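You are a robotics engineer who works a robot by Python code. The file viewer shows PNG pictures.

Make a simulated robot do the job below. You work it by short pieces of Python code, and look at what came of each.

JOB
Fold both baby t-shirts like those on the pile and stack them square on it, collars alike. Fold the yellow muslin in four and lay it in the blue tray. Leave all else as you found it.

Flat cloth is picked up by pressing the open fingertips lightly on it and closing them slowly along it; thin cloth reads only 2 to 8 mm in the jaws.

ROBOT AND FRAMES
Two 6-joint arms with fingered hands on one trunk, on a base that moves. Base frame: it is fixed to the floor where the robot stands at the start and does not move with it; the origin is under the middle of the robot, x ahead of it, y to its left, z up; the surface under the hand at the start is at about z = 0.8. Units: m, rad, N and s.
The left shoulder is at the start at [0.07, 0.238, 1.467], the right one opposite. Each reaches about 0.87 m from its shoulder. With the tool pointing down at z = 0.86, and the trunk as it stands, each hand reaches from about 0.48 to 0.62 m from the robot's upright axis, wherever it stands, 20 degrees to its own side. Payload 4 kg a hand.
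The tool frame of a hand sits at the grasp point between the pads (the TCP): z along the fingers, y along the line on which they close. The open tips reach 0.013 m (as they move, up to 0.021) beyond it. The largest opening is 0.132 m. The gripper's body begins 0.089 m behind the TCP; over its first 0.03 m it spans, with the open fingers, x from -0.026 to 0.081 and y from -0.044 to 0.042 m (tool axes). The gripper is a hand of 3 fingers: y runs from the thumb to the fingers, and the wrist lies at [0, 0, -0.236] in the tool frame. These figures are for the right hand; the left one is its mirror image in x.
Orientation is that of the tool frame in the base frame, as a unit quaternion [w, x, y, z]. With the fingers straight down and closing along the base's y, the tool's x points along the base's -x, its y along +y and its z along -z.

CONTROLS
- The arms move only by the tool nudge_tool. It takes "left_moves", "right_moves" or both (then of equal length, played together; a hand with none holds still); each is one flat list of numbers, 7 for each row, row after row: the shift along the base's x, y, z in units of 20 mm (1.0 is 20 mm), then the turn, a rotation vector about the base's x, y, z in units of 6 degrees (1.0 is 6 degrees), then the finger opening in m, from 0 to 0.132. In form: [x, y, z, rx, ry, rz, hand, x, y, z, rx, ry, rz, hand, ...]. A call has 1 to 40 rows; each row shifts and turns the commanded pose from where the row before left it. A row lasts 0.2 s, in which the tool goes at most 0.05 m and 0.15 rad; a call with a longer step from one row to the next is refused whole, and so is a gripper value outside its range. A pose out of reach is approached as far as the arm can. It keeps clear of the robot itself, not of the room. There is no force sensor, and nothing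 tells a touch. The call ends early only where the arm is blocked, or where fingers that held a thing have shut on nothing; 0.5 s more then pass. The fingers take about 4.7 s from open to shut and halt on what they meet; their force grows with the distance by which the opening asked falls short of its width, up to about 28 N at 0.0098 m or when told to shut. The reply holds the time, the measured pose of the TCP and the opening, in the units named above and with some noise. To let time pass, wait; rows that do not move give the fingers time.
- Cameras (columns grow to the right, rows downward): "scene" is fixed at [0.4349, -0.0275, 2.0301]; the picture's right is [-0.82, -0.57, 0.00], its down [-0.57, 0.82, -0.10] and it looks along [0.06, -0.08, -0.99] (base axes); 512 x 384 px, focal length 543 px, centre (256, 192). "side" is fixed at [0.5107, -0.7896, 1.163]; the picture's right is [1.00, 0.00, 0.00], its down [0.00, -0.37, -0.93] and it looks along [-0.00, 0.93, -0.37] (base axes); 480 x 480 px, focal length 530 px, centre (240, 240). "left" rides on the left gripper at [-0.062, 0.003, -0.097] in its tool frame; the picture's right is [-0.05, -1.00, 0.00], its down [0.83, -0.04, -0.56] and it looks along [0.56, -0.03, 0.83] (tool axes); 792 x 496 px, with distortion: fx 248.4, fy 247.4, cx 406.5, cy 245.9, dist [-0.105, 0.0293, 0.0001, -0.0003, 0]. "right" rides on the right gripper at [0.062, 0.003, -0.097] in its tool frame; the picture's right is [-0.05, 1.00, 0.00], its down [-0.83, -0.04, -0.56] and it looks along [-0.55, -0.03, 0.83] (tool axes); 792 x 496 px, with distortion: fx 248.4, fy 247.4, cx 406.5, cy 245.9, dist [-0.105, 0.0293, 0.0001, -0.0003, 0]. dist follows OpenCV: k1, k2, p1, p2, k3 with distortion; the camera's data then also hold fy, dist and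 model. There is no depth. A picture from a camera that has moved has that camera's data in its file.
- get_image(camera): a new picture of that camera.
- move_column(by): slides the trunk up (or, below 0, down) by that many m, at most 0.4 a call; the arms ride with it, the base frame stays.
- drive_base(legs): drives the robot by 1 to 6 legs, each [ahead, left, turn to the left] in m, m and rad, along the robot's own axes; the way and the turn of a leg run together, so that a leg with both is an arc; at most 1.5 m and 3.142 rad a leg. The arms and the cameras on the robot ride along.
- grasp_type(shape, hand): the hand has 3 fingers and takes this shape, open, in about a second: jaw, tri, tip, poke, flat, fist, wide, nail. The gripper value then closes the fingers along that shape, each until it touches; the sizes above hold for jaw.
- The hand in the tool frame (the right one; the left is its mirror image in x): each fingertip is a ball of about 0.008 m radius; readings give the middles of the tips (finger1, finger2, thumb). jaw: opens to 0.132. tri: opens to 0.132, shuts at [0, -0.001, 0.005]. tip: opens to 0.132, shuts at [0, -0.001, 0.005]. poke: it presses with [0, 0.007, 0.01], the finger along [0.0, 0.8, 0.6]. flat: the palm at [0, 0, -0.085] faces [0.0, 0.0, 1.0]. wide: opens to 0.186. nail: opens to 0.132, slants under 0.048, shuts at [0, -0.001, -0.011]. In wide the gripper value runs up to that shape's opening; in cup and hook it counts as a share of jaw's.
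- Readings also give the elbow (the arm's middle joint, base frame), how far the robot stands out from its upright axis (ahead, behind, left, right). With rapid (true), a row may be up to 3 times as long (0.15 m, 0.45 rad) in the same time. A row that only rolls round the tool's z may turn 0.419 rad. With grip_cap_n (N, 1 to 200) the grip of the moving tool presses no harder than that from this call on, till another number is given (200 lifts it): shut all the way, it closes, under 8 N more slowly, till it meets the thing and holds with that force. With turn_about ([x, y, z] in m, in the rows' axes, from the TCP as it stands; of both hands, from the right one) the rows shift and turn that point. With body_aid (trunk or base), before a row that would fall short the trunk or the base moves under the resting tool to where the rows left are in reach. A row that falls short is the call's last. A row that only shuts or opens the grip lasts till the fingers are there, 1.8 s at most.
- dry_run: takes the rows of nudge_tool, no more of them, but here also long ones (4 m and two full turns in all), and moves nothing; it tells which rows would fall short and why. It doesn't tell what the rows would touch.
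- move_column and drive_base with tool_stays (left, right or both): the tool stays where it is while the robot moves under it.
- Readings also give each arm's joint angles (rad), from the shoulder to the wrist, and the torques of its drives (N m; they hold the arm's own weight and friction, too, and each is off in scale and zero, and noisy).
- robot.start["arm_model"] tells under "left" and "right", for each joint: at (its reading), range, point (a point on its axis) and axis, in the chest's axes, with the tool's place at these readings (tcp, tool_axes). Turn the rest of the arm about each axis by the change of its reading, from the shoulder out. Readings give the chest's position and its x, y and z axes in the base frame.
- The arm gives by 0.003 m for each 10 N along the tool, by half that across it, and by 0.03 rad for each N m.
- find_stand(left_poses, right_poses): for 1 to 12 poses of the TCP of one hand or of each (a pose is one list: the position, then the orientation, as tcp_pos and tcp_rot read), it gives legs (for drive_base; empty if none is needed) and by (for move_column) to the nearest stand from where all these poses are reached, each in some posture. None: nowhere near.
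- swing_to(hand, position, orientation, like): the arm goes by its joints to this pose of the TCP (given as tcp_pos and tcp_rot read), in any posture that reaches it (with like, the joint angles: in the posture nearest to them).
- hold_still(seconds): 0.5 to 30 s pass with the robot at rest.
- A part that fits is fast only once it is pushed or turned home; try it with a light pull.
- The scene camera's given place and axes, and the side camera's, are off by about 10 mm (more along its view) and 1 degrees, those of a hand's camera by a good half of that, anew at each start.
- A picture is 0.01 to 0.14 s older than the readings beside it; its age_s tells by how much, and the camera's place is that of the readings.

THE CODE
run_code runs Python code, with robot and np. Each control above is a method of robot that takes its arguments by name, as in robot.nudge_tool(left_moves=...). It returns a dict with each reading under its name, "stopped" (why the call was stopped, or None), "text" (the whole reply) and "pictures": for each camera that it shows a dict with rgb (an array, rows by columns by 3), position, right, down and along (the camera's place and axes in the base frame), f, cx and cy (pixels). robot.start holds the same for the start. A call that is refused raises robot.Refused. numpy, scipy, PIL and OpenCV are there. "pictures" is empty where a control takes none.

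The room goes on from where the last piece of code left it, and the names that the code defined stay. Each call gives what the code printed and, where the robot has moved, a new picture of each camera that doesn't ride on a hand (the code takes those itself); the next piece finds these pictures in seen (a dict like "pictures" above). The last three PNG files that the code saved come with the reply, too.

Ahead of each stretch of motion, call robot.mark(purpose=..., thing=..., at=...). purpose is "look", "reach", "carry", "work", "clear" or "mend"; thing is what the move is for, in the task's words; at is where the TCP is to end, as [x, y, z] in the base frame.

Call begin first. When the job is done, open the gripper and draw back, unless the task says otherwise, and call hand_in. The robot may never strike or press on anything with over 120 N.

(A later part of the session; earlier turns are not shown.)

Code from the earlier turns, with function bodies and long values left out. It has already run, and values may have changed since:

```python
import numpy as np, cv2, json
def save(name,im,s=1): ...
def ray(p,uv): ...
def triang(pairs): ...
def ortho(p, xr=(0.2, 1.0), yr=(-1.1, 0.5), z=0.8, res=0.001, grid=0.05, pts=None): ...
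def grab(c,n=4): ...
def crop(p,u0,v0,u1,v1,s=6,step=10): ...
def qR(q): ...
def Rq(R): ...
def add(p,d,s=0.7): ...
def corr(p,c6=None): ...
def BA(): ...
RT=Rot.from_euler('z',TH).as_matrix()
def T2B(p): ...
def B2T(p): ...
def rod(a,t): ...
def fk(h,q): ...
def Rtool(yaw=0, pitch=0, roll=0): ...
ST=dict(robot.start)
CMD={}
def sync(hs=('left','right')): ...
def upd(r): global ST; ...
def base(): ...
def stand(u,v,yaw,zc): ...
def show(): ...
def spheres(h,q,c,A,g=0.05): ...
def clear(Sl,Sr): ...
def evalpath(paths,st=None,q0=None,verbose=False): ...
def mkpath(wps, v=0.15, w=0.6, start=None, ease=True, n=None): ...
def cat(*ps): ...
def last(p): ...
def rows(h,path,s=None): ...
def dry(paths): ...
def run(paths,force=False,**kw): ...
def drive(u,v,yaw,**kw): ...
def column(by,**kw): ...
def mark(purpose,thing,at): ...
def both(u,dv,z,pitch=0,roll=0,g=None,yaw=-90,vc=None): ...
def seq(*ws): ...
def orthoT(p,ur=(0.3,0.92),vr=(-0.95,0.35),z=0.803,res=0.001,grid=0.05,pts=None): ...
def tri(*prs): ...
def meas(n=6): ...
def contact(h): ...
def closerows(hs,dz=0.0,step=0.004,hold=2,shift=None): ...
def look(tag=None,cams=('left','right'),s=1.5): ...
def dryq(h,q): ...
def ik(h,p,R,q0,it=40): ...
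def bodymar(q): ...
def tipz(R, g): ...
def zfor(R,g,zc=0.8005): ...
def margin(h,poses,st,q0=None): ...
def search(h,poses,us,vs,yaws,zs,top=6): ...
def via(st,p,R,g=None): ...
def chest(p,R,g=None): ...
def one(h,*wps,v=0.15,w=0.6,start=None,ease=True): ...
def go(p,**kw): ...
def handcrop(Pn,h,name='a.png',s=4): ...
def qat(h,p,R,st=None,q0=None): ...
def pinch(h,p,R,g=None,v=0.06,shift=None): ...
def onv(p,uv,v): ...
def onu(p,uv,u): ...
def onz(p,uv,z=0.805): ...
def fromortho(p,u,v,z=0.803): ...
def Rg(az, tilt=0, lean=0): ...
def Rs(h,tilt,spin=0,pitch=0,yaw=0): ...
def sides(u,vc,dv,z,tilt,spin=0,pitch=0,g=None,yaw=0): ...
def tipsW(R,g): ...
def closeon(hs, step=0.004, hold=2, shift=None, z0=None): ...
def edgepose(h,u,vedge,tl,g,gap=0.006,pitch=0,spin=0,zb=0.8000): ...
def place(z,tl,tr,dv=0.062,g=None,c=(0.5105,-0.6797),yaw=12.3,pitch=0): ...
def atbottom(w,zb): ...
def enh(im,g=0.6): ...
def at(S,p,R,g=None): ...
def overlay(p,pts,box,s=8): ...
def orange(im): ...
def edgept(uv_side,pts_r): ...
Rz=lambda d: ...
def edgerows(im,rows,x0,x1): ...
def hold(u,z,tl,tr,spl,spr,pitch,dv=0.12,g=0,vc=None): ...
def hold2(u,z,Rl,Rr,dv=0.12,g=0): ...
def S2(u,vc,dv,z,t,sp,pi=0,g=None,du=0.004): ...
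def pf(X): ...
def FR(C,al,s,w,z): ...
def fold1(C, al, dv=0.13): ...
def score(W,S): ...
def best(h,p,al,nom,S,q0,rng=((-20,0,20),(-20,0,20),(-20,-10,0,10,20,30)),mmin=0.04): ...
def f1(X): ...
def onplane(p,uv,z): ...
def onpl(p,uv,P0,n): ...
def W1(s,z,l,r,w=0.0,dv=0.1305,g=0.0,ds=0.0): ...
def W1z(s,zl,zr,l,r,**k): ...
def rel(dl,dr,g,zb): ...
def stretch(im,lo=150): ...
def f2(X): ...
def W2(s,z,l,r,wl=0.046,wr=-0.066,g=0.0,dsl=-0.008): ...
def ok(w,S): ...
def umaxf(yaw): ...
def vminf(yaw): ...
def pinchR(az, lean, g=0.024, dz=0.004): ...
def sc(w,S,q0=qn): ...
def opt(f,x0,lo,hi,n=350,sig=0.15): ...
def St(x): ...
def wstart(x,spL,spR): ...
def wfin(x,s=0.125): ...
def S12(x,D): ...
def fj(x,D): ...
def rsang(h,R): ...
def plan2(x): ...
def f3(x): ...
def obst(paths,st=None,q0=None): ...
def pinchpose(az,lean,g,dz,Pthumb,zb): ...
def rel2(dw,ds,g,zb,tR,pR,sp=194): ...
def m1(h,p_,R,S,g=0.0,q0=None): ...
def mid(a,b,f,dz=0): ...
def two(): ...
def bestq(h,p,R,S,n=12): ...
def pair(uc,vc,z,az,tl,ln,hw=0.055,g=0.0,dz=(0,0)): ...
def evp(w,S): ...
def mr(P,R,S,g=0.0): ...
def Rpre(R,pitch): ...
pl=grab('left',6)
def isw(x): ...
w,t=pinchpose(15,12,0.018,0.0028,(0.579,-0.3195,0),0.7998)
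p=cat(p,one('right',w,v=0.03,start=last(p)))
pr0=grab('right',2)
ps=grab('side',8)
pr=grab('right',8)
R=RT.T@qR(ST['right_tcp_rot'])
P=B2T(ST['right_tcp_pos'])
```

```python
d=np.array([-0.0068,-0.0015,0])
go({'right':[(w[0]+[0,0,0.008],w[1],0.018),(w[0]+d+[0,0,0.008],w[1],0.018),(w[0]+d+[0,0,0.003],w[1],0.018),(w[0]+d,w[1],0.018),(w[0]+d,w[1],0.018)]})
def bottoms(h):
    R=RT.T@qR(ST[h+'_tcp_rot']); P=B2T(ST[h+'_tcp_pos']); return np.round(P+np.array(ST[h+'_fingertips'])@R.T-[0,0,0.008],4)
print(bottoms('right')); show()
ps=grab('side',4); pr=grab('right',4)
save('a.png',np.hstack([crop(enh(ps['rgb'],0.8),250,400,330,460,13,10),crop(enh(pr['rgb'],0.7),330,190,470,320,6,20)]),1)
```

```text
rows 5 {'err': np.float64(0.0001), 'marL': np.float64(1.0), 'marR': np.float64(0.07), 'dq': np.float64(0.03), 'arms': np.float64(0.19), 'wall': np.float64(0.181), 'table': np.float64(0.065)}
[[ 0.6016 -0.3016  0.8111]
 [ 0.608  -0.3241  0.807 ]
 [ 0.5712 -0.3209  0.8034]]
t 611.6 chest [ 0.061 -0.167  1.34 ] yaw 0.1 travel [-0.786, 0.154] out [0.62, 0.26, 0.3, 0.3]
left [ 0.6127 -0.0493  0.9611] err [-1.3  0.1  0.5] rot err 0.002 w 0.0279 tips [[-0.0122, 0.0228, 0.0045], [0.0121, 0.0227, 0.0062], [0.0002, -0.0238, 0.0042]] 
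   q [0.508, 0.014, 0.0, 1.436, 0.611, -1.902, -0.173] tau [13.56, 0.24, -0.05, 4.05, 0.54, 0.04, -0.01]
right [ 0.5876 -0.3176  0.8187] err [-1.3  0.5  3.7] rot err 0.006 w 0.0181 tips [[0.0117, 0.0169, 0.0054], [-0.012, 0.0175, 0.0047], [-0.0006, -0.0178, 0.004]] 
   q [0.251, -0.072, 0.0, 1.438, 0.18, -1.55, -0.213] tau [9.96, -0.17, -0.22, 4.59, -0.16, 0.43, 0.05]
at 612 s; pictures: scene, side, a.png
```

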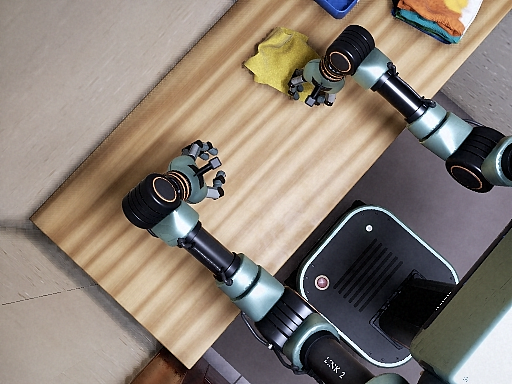

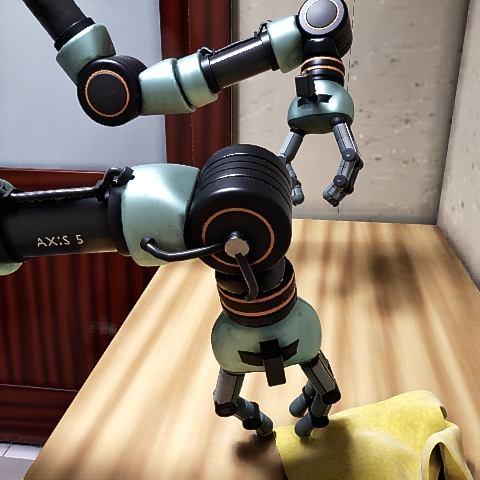

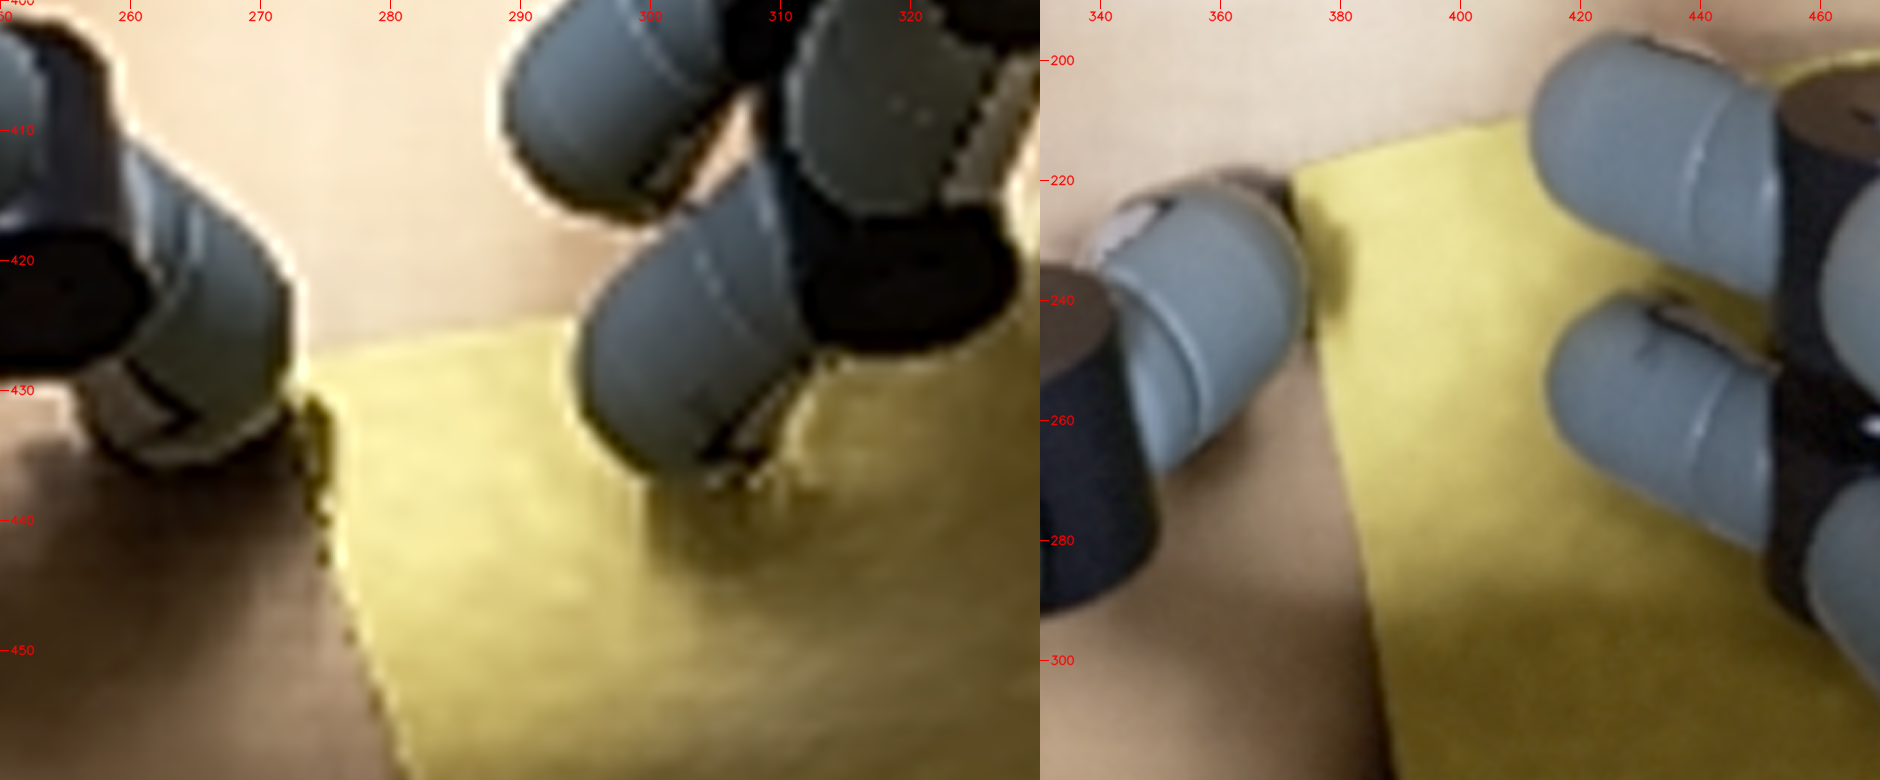

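```python
pc=closeon(['right'],step=0.003)
go({'right':pc['right'][:2]+[pc['right'][1]]}); print(bottoms('right'),ST['right_gripper_width'],ST['right_joint torques'])
ps=grab('side',4); pr=grab('right',4)
save('a.png',np.hstack([crop(enh(ps['rgb'],0.8),250,400,330,460,13,10),crop(enh(pr['rgb'],0.7),330,190,470,320,6,20)]),1)
```

```text
rows 3 {'err': np.float64(0.0001), 'marL': np.float64(1.0), 'marR': np.float64(0.07), 'dq': np.float64(0.0), 'arms': np.float64(0.195), 'wall': np.float64(0.181), 'table': np.float64(0.065)}
[[ 0.601  -0.3018  0.8088]
 [ 0.6068 -0.3246  0.804 ]
 [ 0.5772 -0.3196  0.8036]] 0.0122 [9.33, -1.22, -0.4, 5.26, 0.01, -0.29, 0.07]
at 613 s; pictures: scene, side, a.png
```

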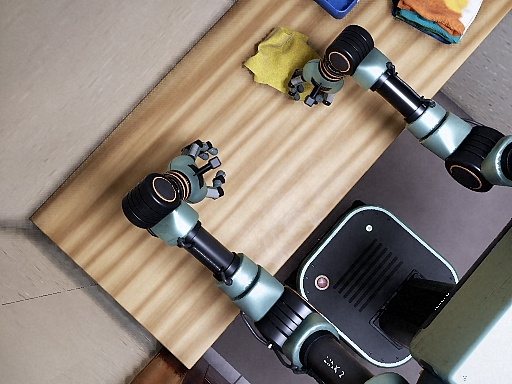

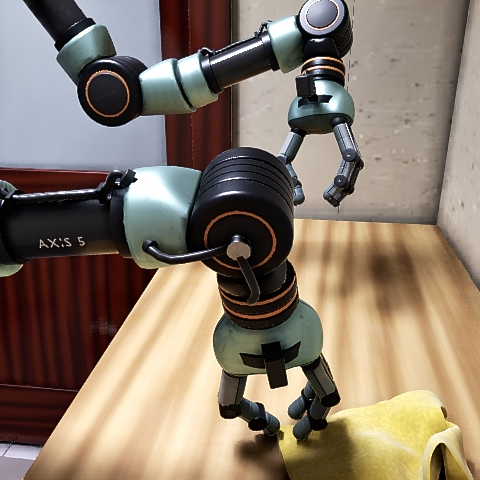

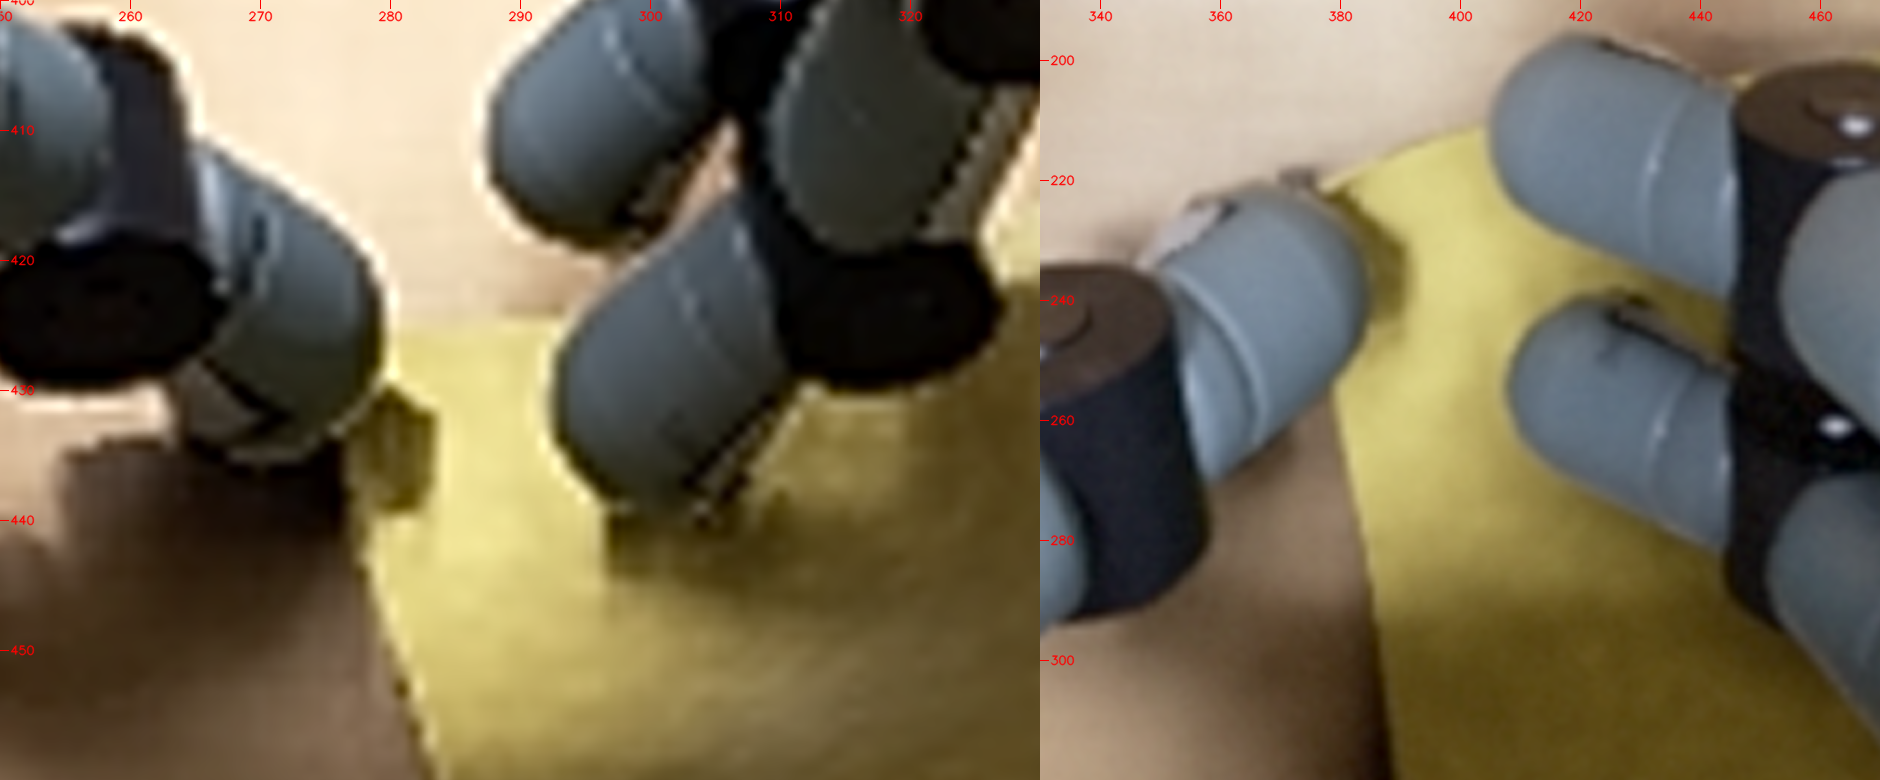

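```python
go({'right':pc['right'][2:]}); print(bottoms('right'),ST['right_gripper_width'])
P0,R0_,_=CMD['right']
go(one('right',(P0+[0.004,-0.003,0.03],None,0.0),v=0.06)); print(ST['right_gripper_width'],ST['right_fingertips'])
ps=grab('side',4); pr=grab('right',4); pl=grab('left',4)
save('a.png',np.hstack([crop(enh(ps['rgb'],0.8),240,370,380,480,7.1,10)[:780],crop(enh(pr['rgb'],0.8),300,120,520,320,3.9,20)[:780]]),1)
```

```text
rows 6 {'err': np.float64(0.0001), 'marL': np.float64(1.0), 'marR': np.float64(0.07), 'dq': np.float64(0.0), 'arms': np.float64(0.195), 'wall': np.float64(0.181), 'table': np.float64(0.064)}
[[ 0.5887 -0.3055  0.8077]
 [ 0.5948 -0.3279  0.8014]
 [ 0.5891 -0.3177  0.8071]] 0.0017
rows 4 {'err': np.float64(0.0001), 'marL': np.float64(1.0), 'marR': np.float64(0.07), 'dq': np.float64(0.03), 'arms': np.float64(0.193), 'wall': np.float64(0.181), 'table': np.float64(0.069)}
0.0 [[0.0116, 0.0033, 0.0031], [-0.0119, 0.0031, 0.0032], [-0.0001, -0.0006, 0.0004]]
at 616 s; pictures: scene, side, a.png
```

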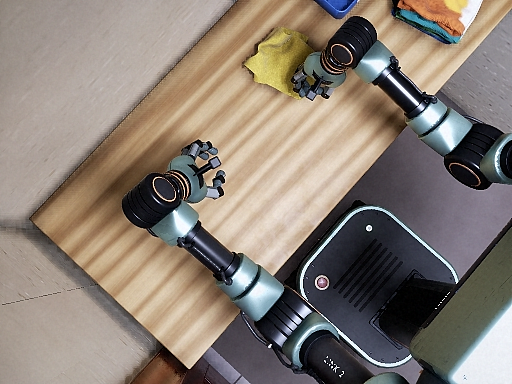

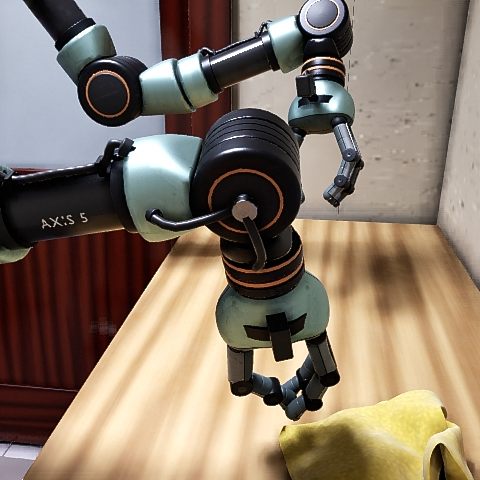

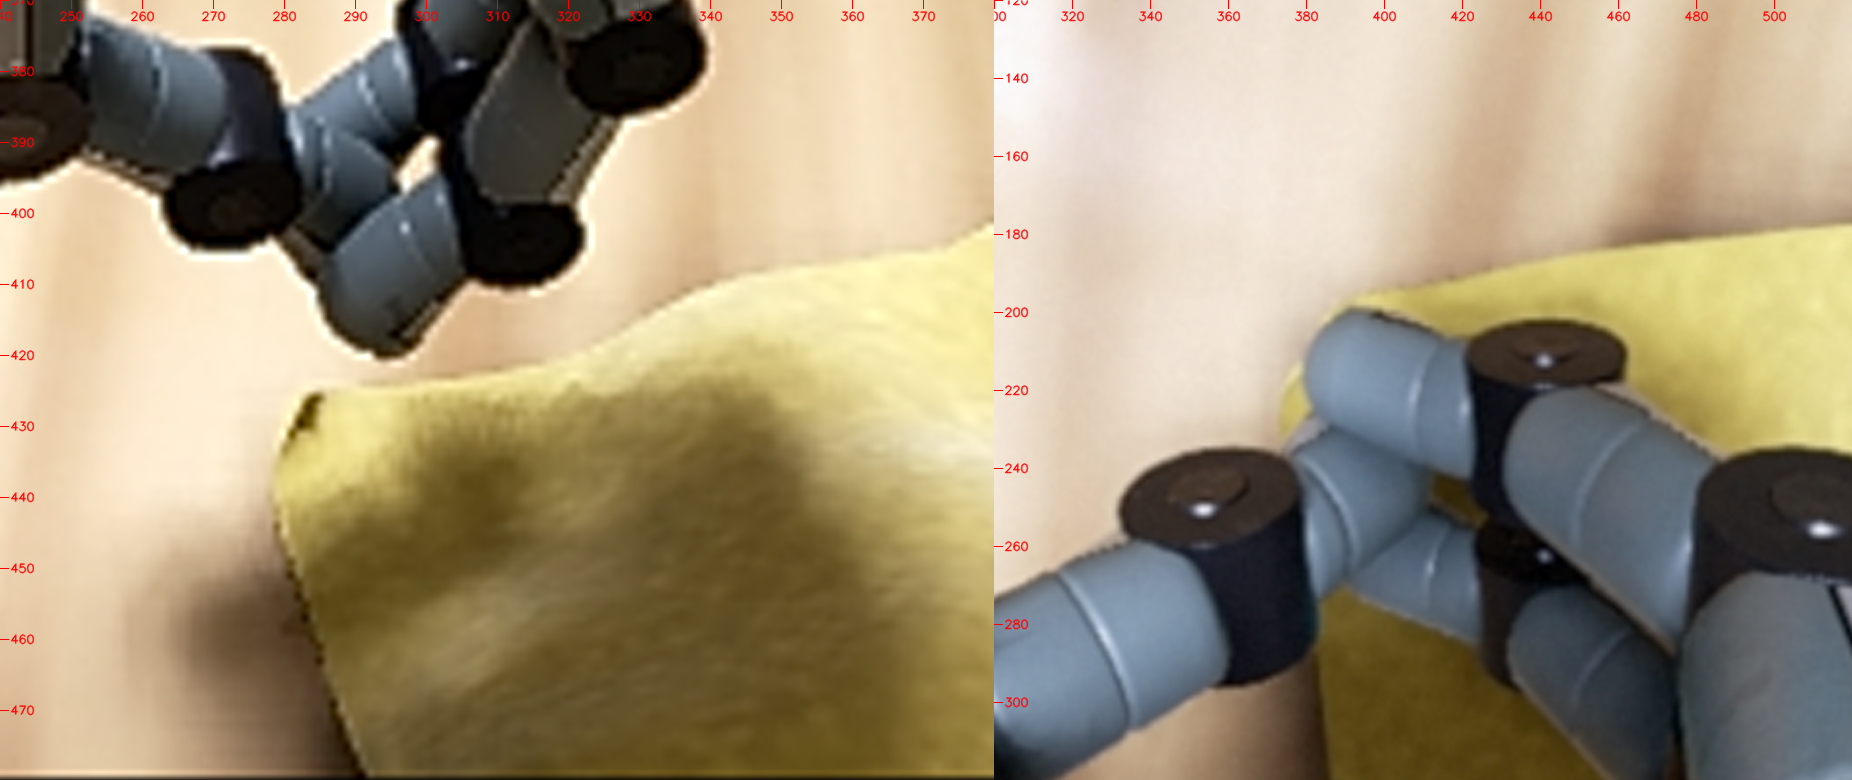

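```python
save('a.png',np.hstack([orthoT(pl,(0.56,0.68),(-0.37,-0.25),0.804,0.00015,0.01),orthoT(pr,(0.56,0.68),(-0.37,-0.25),0.804,0.00015,0.01)]),1)
save('b.png',crop(enh(pl['rgb'],1.0),290,0,425,70,10,10),1)
```

```text
at 616 s; pictures: a.png, b.png
```

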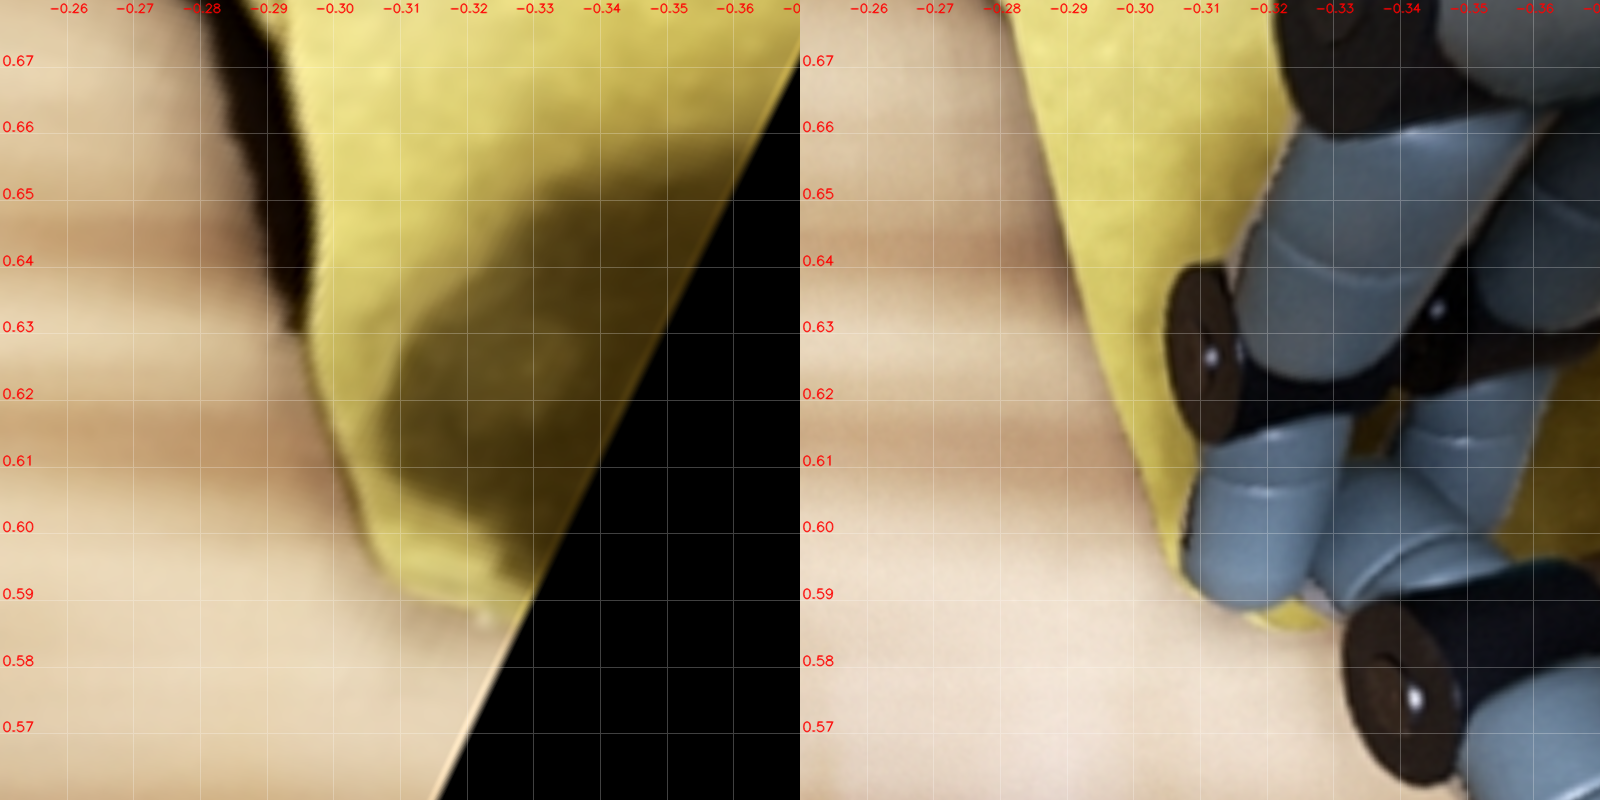

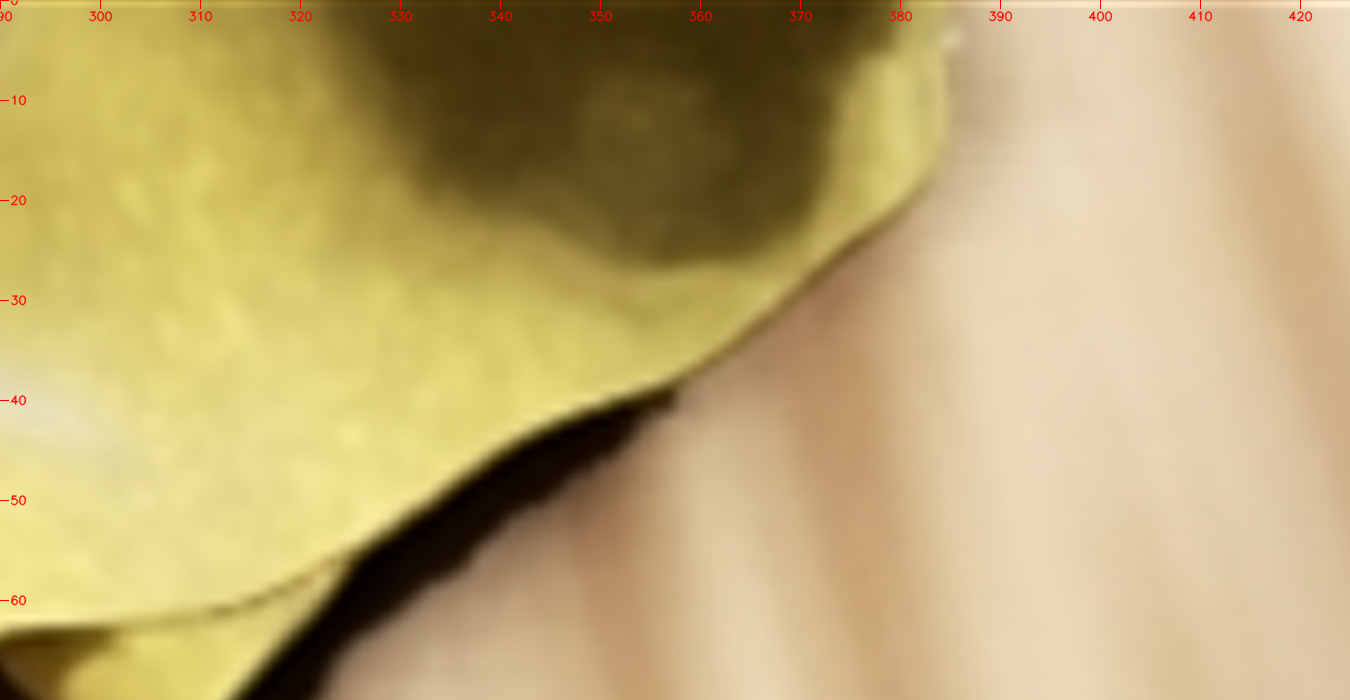

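```python
w,t=pinchpose(10,10,0.034,0.002,(0.579,-0.322,0),0.8012)
print(t,np.round(w[0]+tipsW(w[1],w[2])-[0,0,0.008],4))
p=one('right',(w[0]+[0,0,0.018],w[1],0.034),v=0.08,w=0.5)
p=cat(p,{'right':[last(p)['right']]*1},one('right',w,v=0.03,start=last(p)))
go(p); print(bottoms('right'),ST['right_gripper_width']); pr0=grab('right',2)
a=np.radians(10); pc=closeon(['right'],step=0.004,shift={'right':(0.015*np.cos(a),0.015*np.sin(a),0)})
go({'right':pc['right'][:5]}); print(bottoms('right'),ST['right_gripper_width'])
ps=grab('side',4); pr=grab('right',4)
save('a.png',np.hstack([crop(enh(ps['rgb'],0.8),250,390,350,460,11.1,10)[:770],crop(enh(pr['rgb'],0.7),320,170,480,320,5.2,20)[:770]]),1)
```

```text
6.0 [[ 0.6271 -0.3023  0.8076]
 [ 0.6312 -0.3256  0.8034]
 [ 0.579  -0.322   0.8012]]
rows 13 {'err': np.float64(0.0001), 'marL': np.float64(1.0), 'marR': np.float64(0.07), 'dq': np.float64(0.02), 'arms': np.float64(0.178), 'wall': np.float64(0.181), 'table': np.float64(0.068)}
[[ 0.6268 -0.3017  0.8089]
 [ 0.6314 -0.3263  0.805 ]
 [ 0.579  -0.322   0.803 ]] 0.0321
rows 5 {'err': np.float64(0.0001), 'marL': np.float64(1.0), 'marR': np.float64(0.08), 'dq': np.float64(0.01), 'arms': np.float64(0.178), 'wall': np.float64(0.181), 'table': np.float64(0.067)}
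[[ 0.6257 -0.3017  0.8079]
 [ 0.6294 -0.3252  0.8034]
 [ 0.5979 -0.3177  0.803 ]] 0.0145
at 620 s; pictures: scene, side, a.png
```

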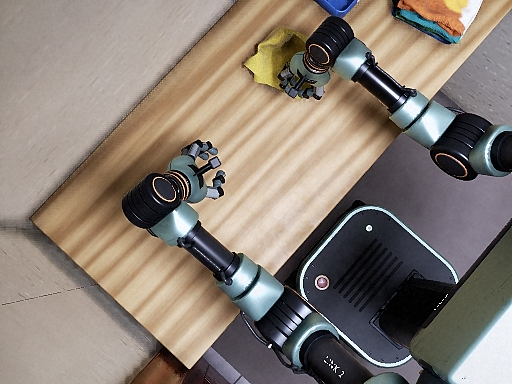

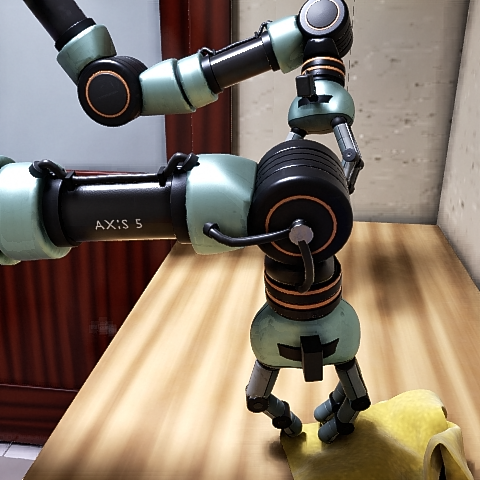

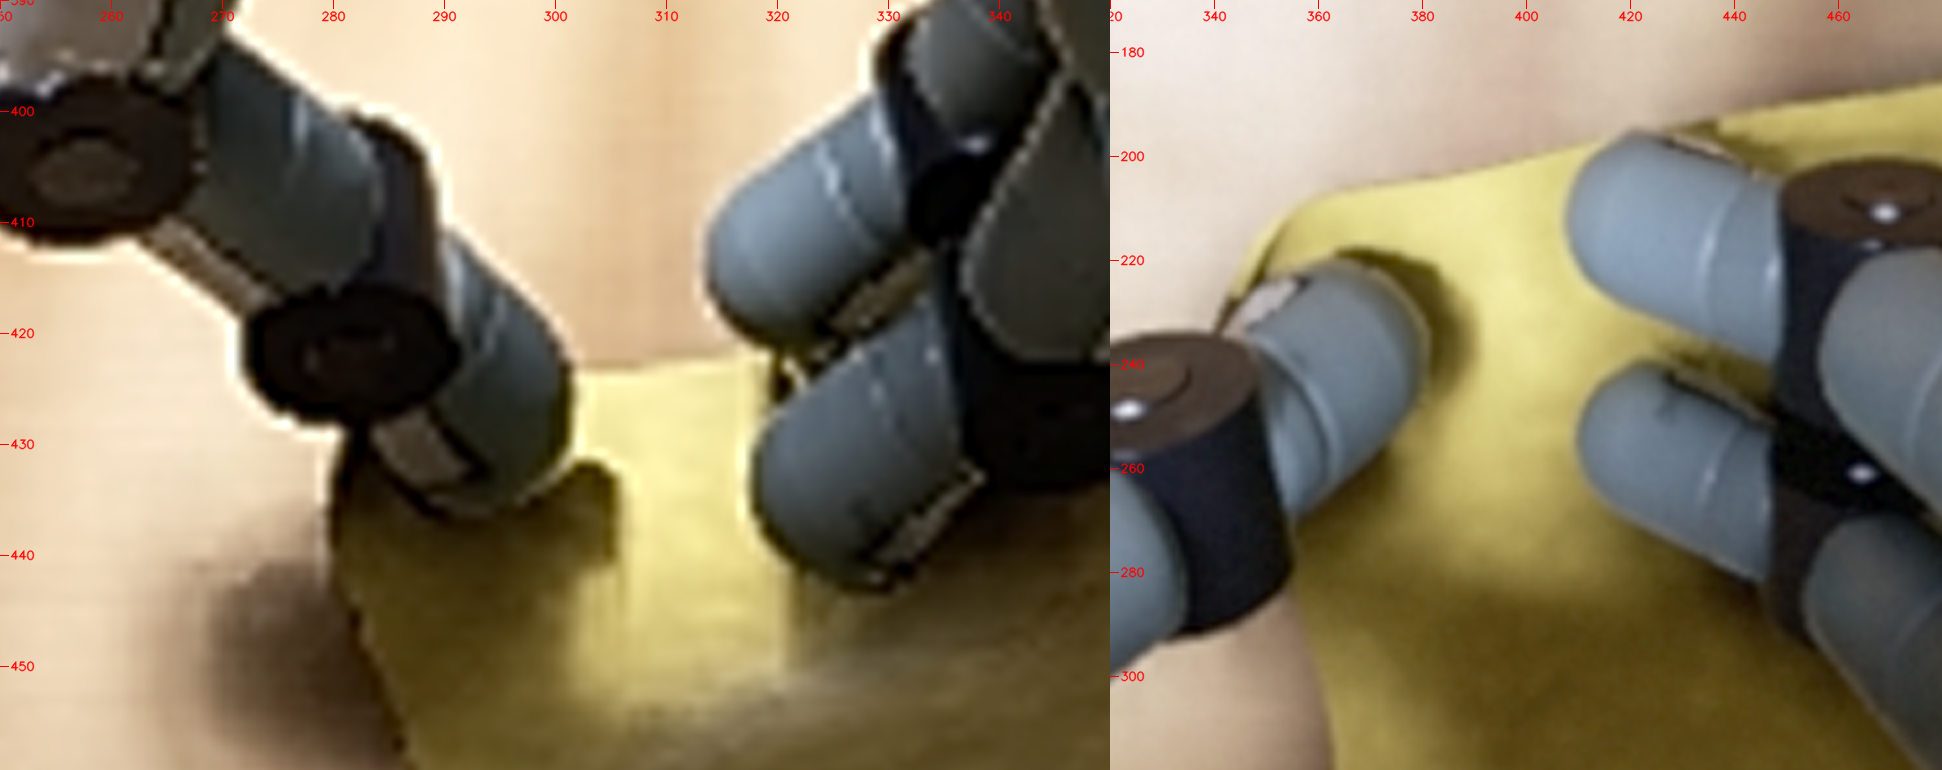

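```python
w,t=pinchpose(16,30,0.031,0.0015,(0.585,-0.3135,0),0.8003)
print(t,np.round(w[0]+tipsW(w[1],w[2])-[0,0,0.008],4))
P0,R0_,g0=CMD['right']
p=one('right',(P0+[0,0,0.012],R0_,g0+0.003),(w[0]+[0,0,0.014],w[1],0.031),v=0.08,w=0.5)
p=cat(p,one('right',w,v=0.03,start=last(p)))
go(p); print(bottoms('right'),ST['right_gripper_width']); pr0=grab('right',3); ps0=grab('side',3)
save('a.png',np.hstack([crop(enh(ps0['rgb'],0.8),250,390,350,460,11.1,10)[:770],crop(enh(pr0['rgb'],0.7),320,170,480,320,5.2,20)[:770]]),1)
```

```text
12.0 [[ 0.6287 -0.2948  0.8141]
 [ 0.6344 -0.3148  0.8021]
 [ 0.585  -0.3135  0.8003]]
rows 10 {'err': np.float64(0.0001), 'marL': np.float64(1.0), 'marR': np.float64(0.08), 'dq': np.float64(0.13), 'arms': np.float64(0.177), 'wall': np.float64(0.181), 'table': np.float64(0.056)}
[[ 0.6283 -0.2943  0.8174]
 [ 0.6342 -0.3142  0.8047]
 [ 0.5846 -0.3126  0.8033]] 0.0317
at 622 s; pictures: scene, side, a.png
```

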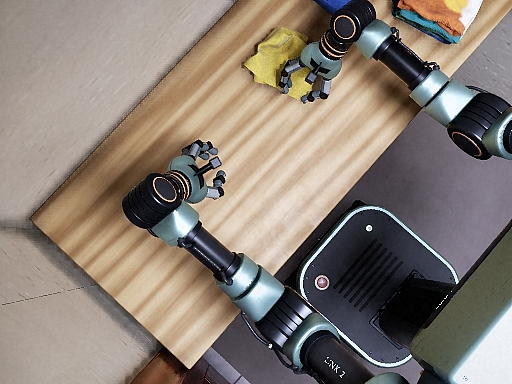

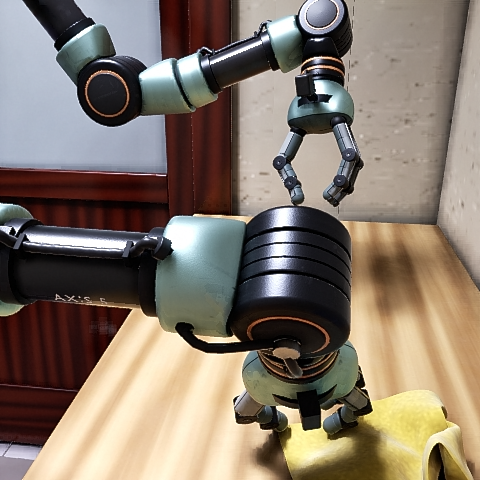

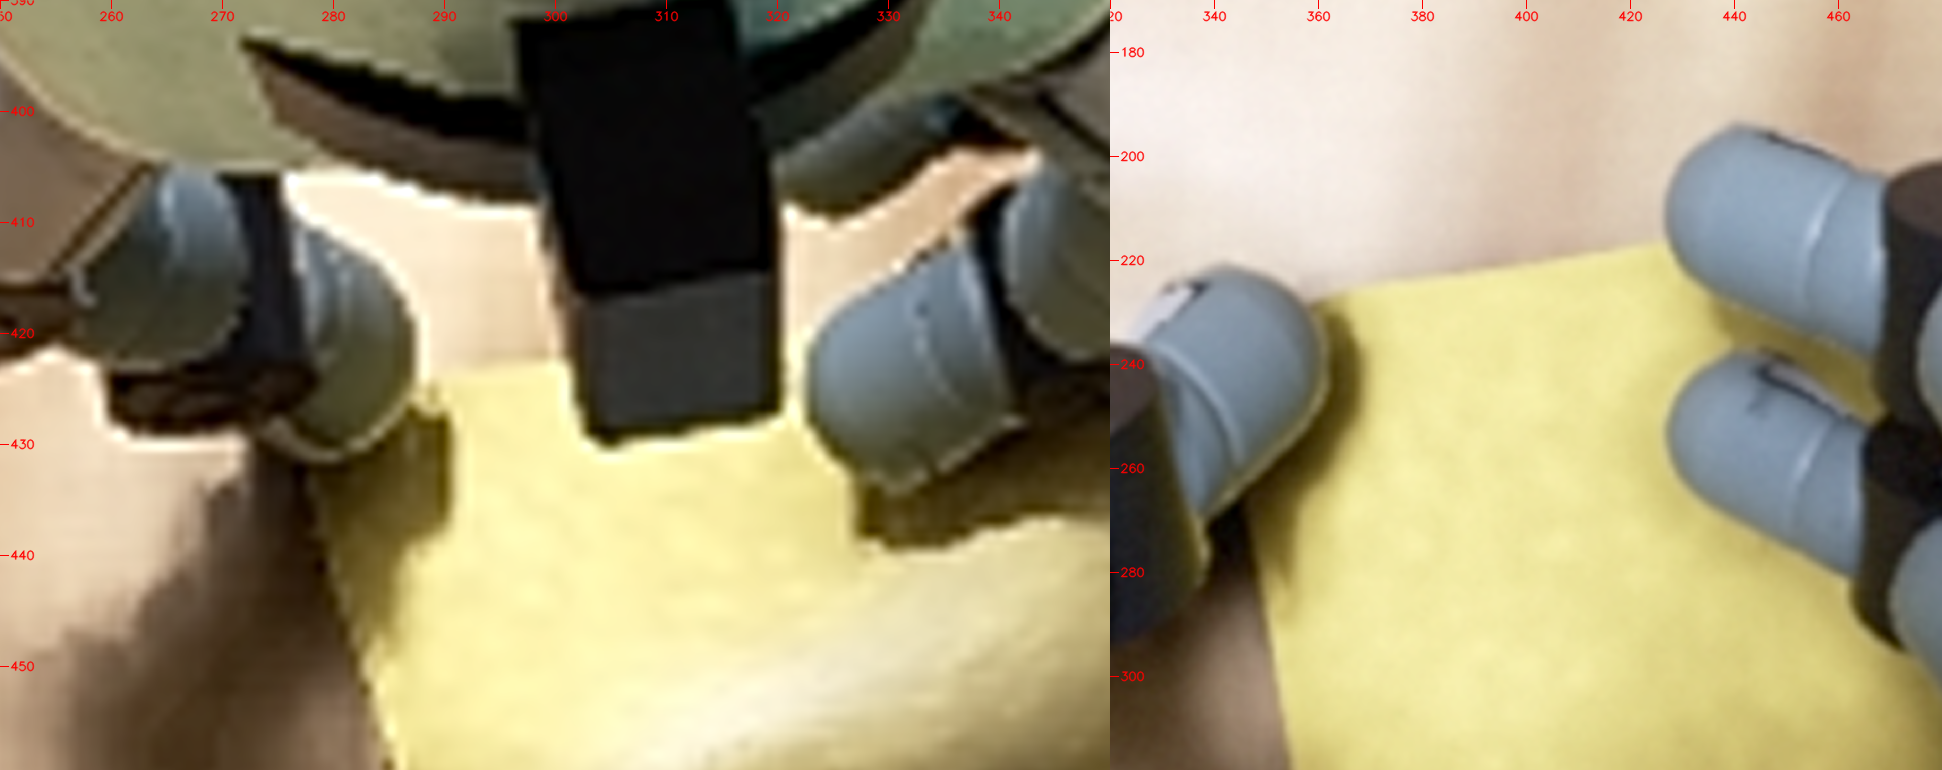

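```python
a=np.radians(16); pc=closeon(['right'],step=0.004,shift={'right':(0.004*np.cos(a),0.004*np.sin(a),0)})
go({'right':pc['right'][:4]}); print(bottoms('right'),ST['right_gripper_width'])
ps=grab('side',4); pr=grab('right',4); pl=grab('left',4)
save('a.png',np.hstack([crop(enh(pl['rgb'],0.9),320,0,420,70,11.1,10)[:770],crop(enh(pr['rgb'],0.7),320,170,480,320,5.2,20)[:770]]),1)
```

```text
rows 4 {'err': np.float64(0.0002), 'marL': np.float64(1.0), 'marR': np.float64(0.25), 'dq': np.float64(0.01), 'arms': np.float64(0.215), 'wall': np.float64(0.181), 'table': np.float64(0.056)}
[[ 0.6165 -0.2972  0.8135]
 [ 0.6245 -0.3169  0.8029]
 [ 0.6014 -0.3118  0.8059]] 0.0153
at 624 s; pictures: scene, side, a.png
```

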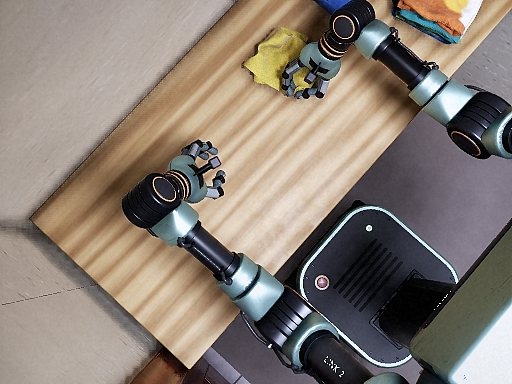

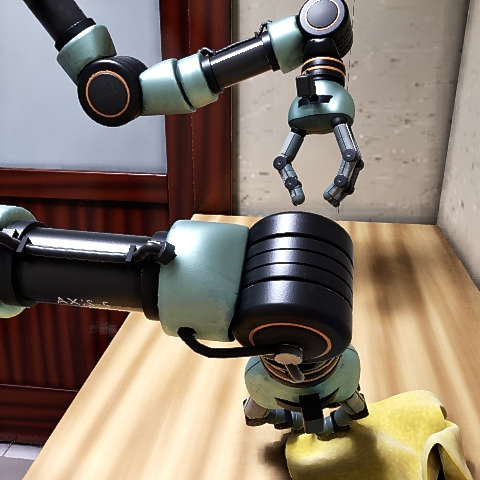

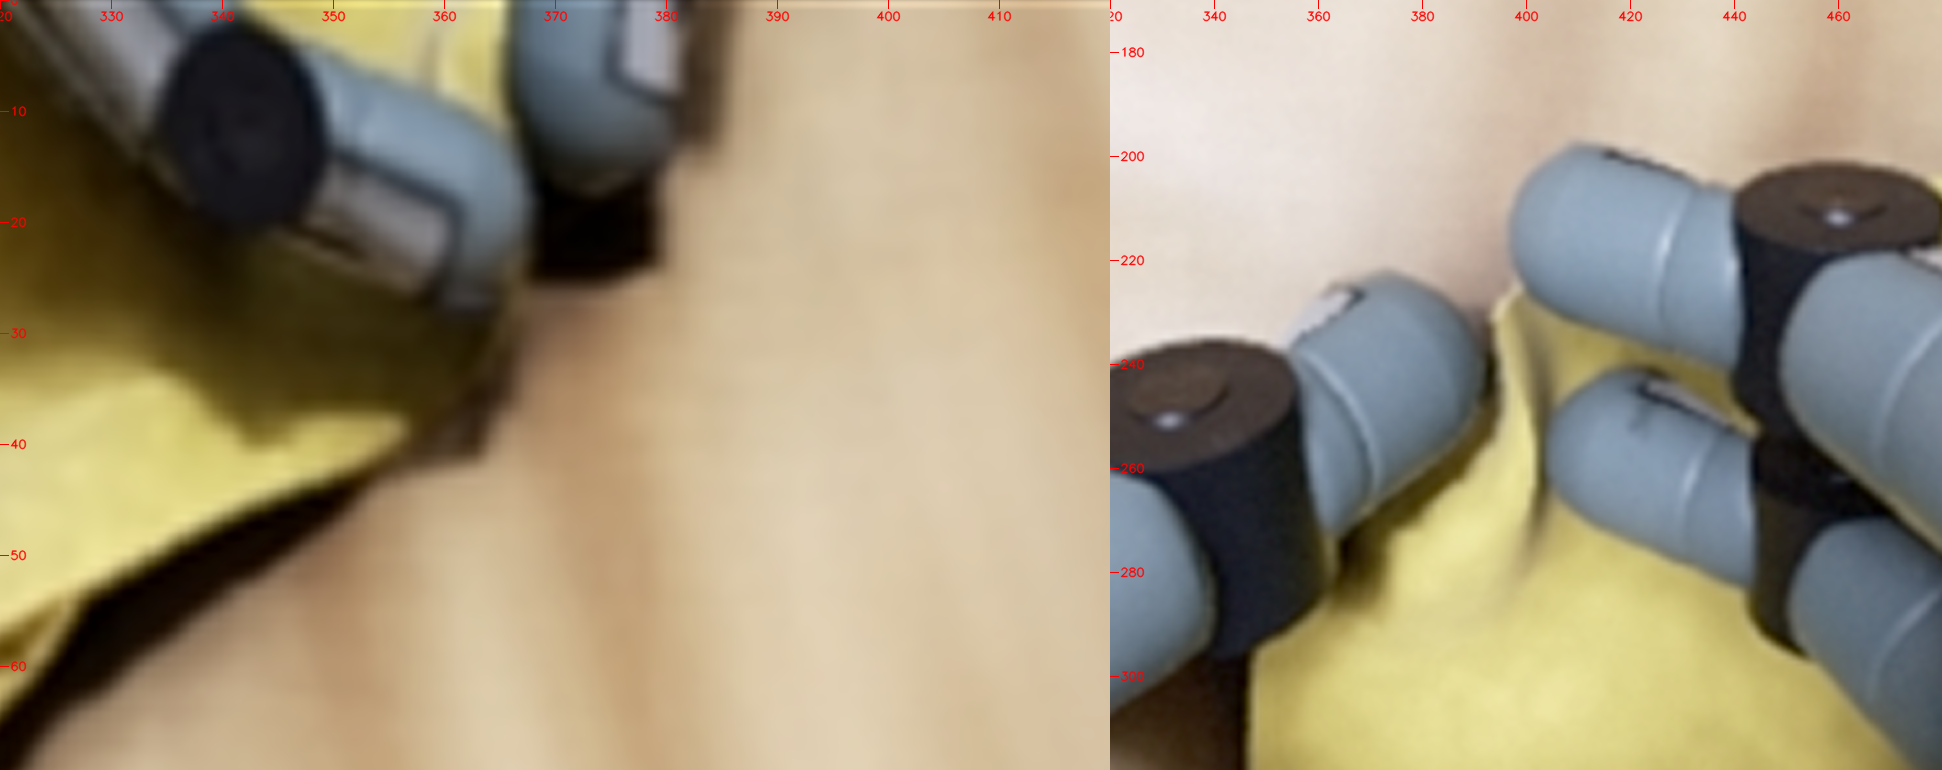

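```python
go({'right':pc['right'][4:]}); print(bottoms('right'),ST['right_gripper_width'])
P0,R0_,_=CMD['right']
go(one('right',(P0+[0.004,-0.006,0.03],None,0.0),v=0.06)); print(ST['right_gripper_width'],ST['right_fingertips'])
ps=grab('side',4); pr=grab('right',4); pl=grab('left',4)
save('a.png',np.hstack([crop(enh(pl['rgb'],0.9),280,0,420,100,7.8,10)[:770],crop(enh(pr['rgb'],0.8),300,140,520,340,3.9,20)[:770]]),1)
```

```text
rows 6 {'err': np.float64(0.0001), 'marL': np.float64(1.0), 'marR': np.float64(0.25), 'dq': np.float64(0.0), 'arms': np.float64(0.214), 'wall': np.float64(0.181), 'table': np.float64(0.056)}
[[ 0.6116 -0.299   0.8146]
 [ 0.6215 -0.3172  0.8017]
 [ 0.6091 -0.3106  0.8097]] 0.0034
rows 4 {'err': np.float64(0.0002), 'marL': np.float64(1.0), 'marR': np.float64(0.25), 'dq': np.float64(0.03), 'arms': np.float64(0.214), 'wall': np.float64(0.181), 'table': np.float64(0.062)}
0.0 [[0.0121, 0.0032, 0.0034], [-0.0128, 0.0059, 0.0045], [-0.0006, -0.0014, 0.001]]
at 627 s; pictures: scene, side, a.png
```

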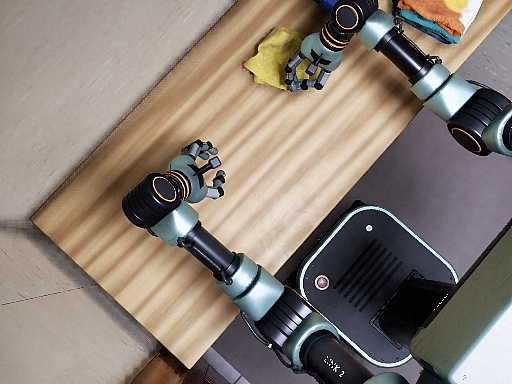

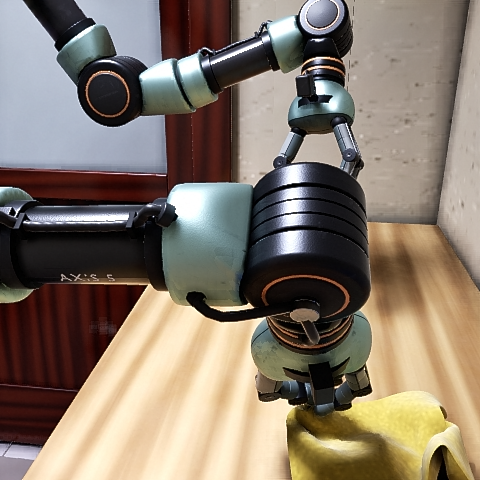

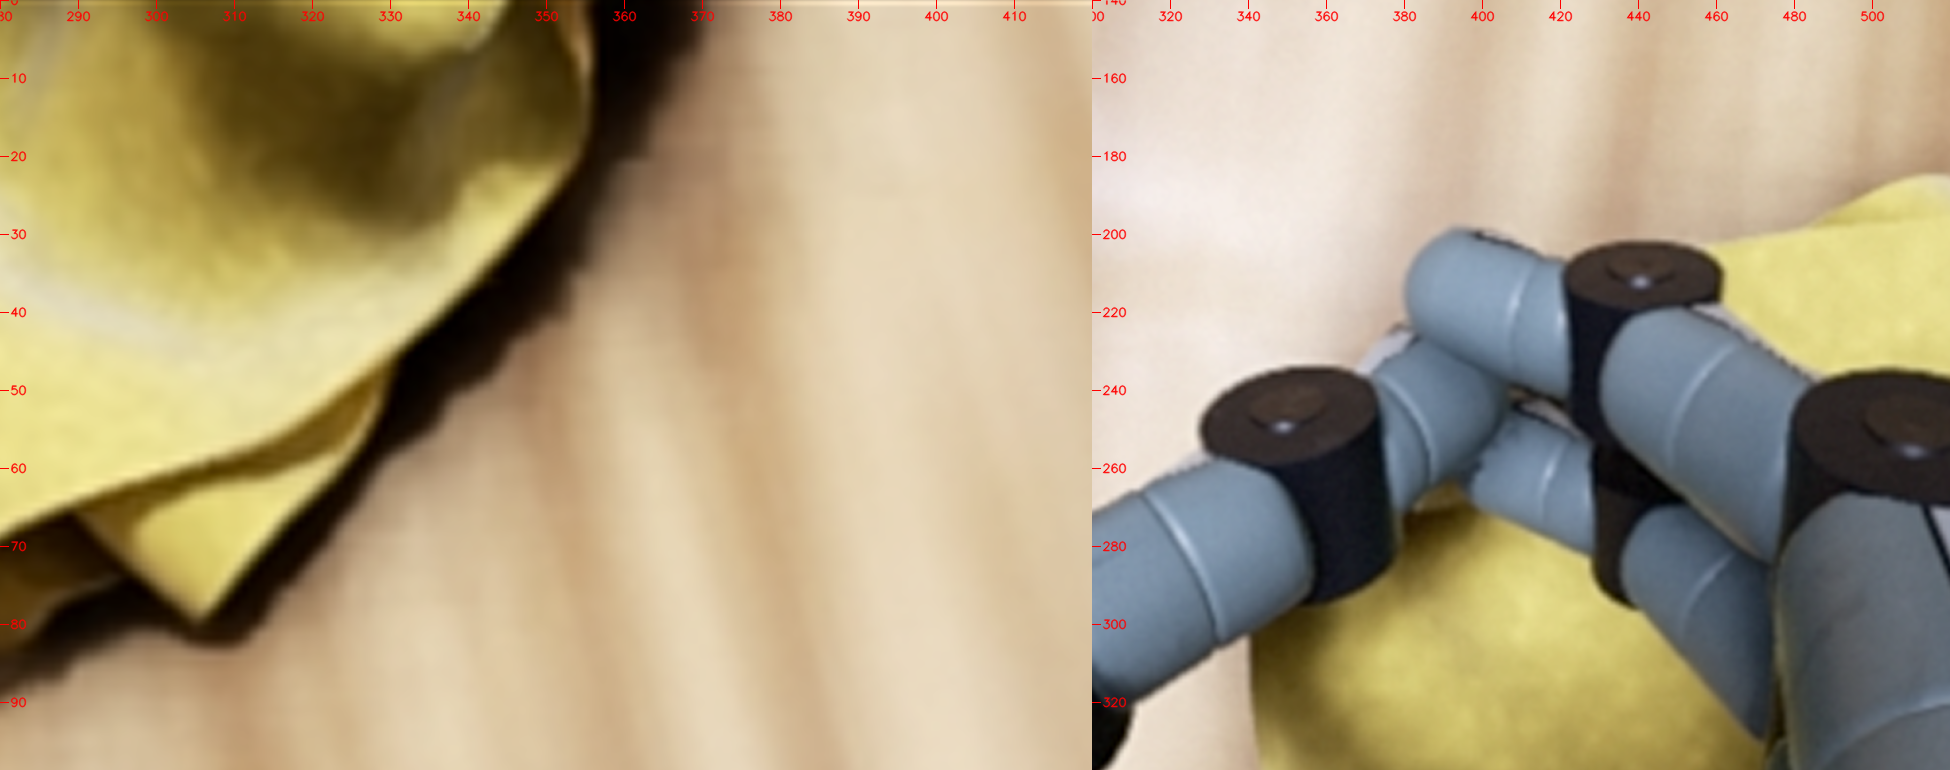

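```python
mark('mend','yellow muslin',(0.665,-0.40,0.905))
p=mkpath({'right':[((0.635,-0.345,0.885),Rg(16,12,30),None),((0.665,-0.40,0.905),Rg(20,12,30),None)],
          'left':[((0.615,-0.08,0.95),None,None),((0.62,-0.125,0.935),Rg(-25,10,-34),None)]},v=0.08)
print(obst(p)); go(p); print(ST['right_fingertips'])
pt=grab('scene',5); ps=grab('side',3); pr=grab('right',4); pl=grab('left',4)
save('a.png',np.hstack([crop(enh(pl['rgb'],1.0),220,0,460,200,4.2,20)[:830],crop(enh(pr['rgb'],1.0),240,60,560,380,2.6,40)[:830]]),1)
save('b.png',orthoT(pt,(0.52,0.82),(-0.52,-0.22),0.81,0.00035),1)
```

```text
{'pile': 0.143, 'tray': 0.1}
rows 9 {'err': np.float64(0.0002), 'marL': np.float64(0.1), 'marR': np.float64(0.28), 'dq': np.float64(0.07), 'arms': np.float64(0.216), 'wall': np.float64(0.163), 'table': np.float64(0.094)}
[[0.0121, 0.0032, 0.0034], [-0.0128, 0.0059, 0.0045], [-0.0006, -0.0014, 0.001]]
at 630 s; pictures: scene, side, a.png, b.png
```

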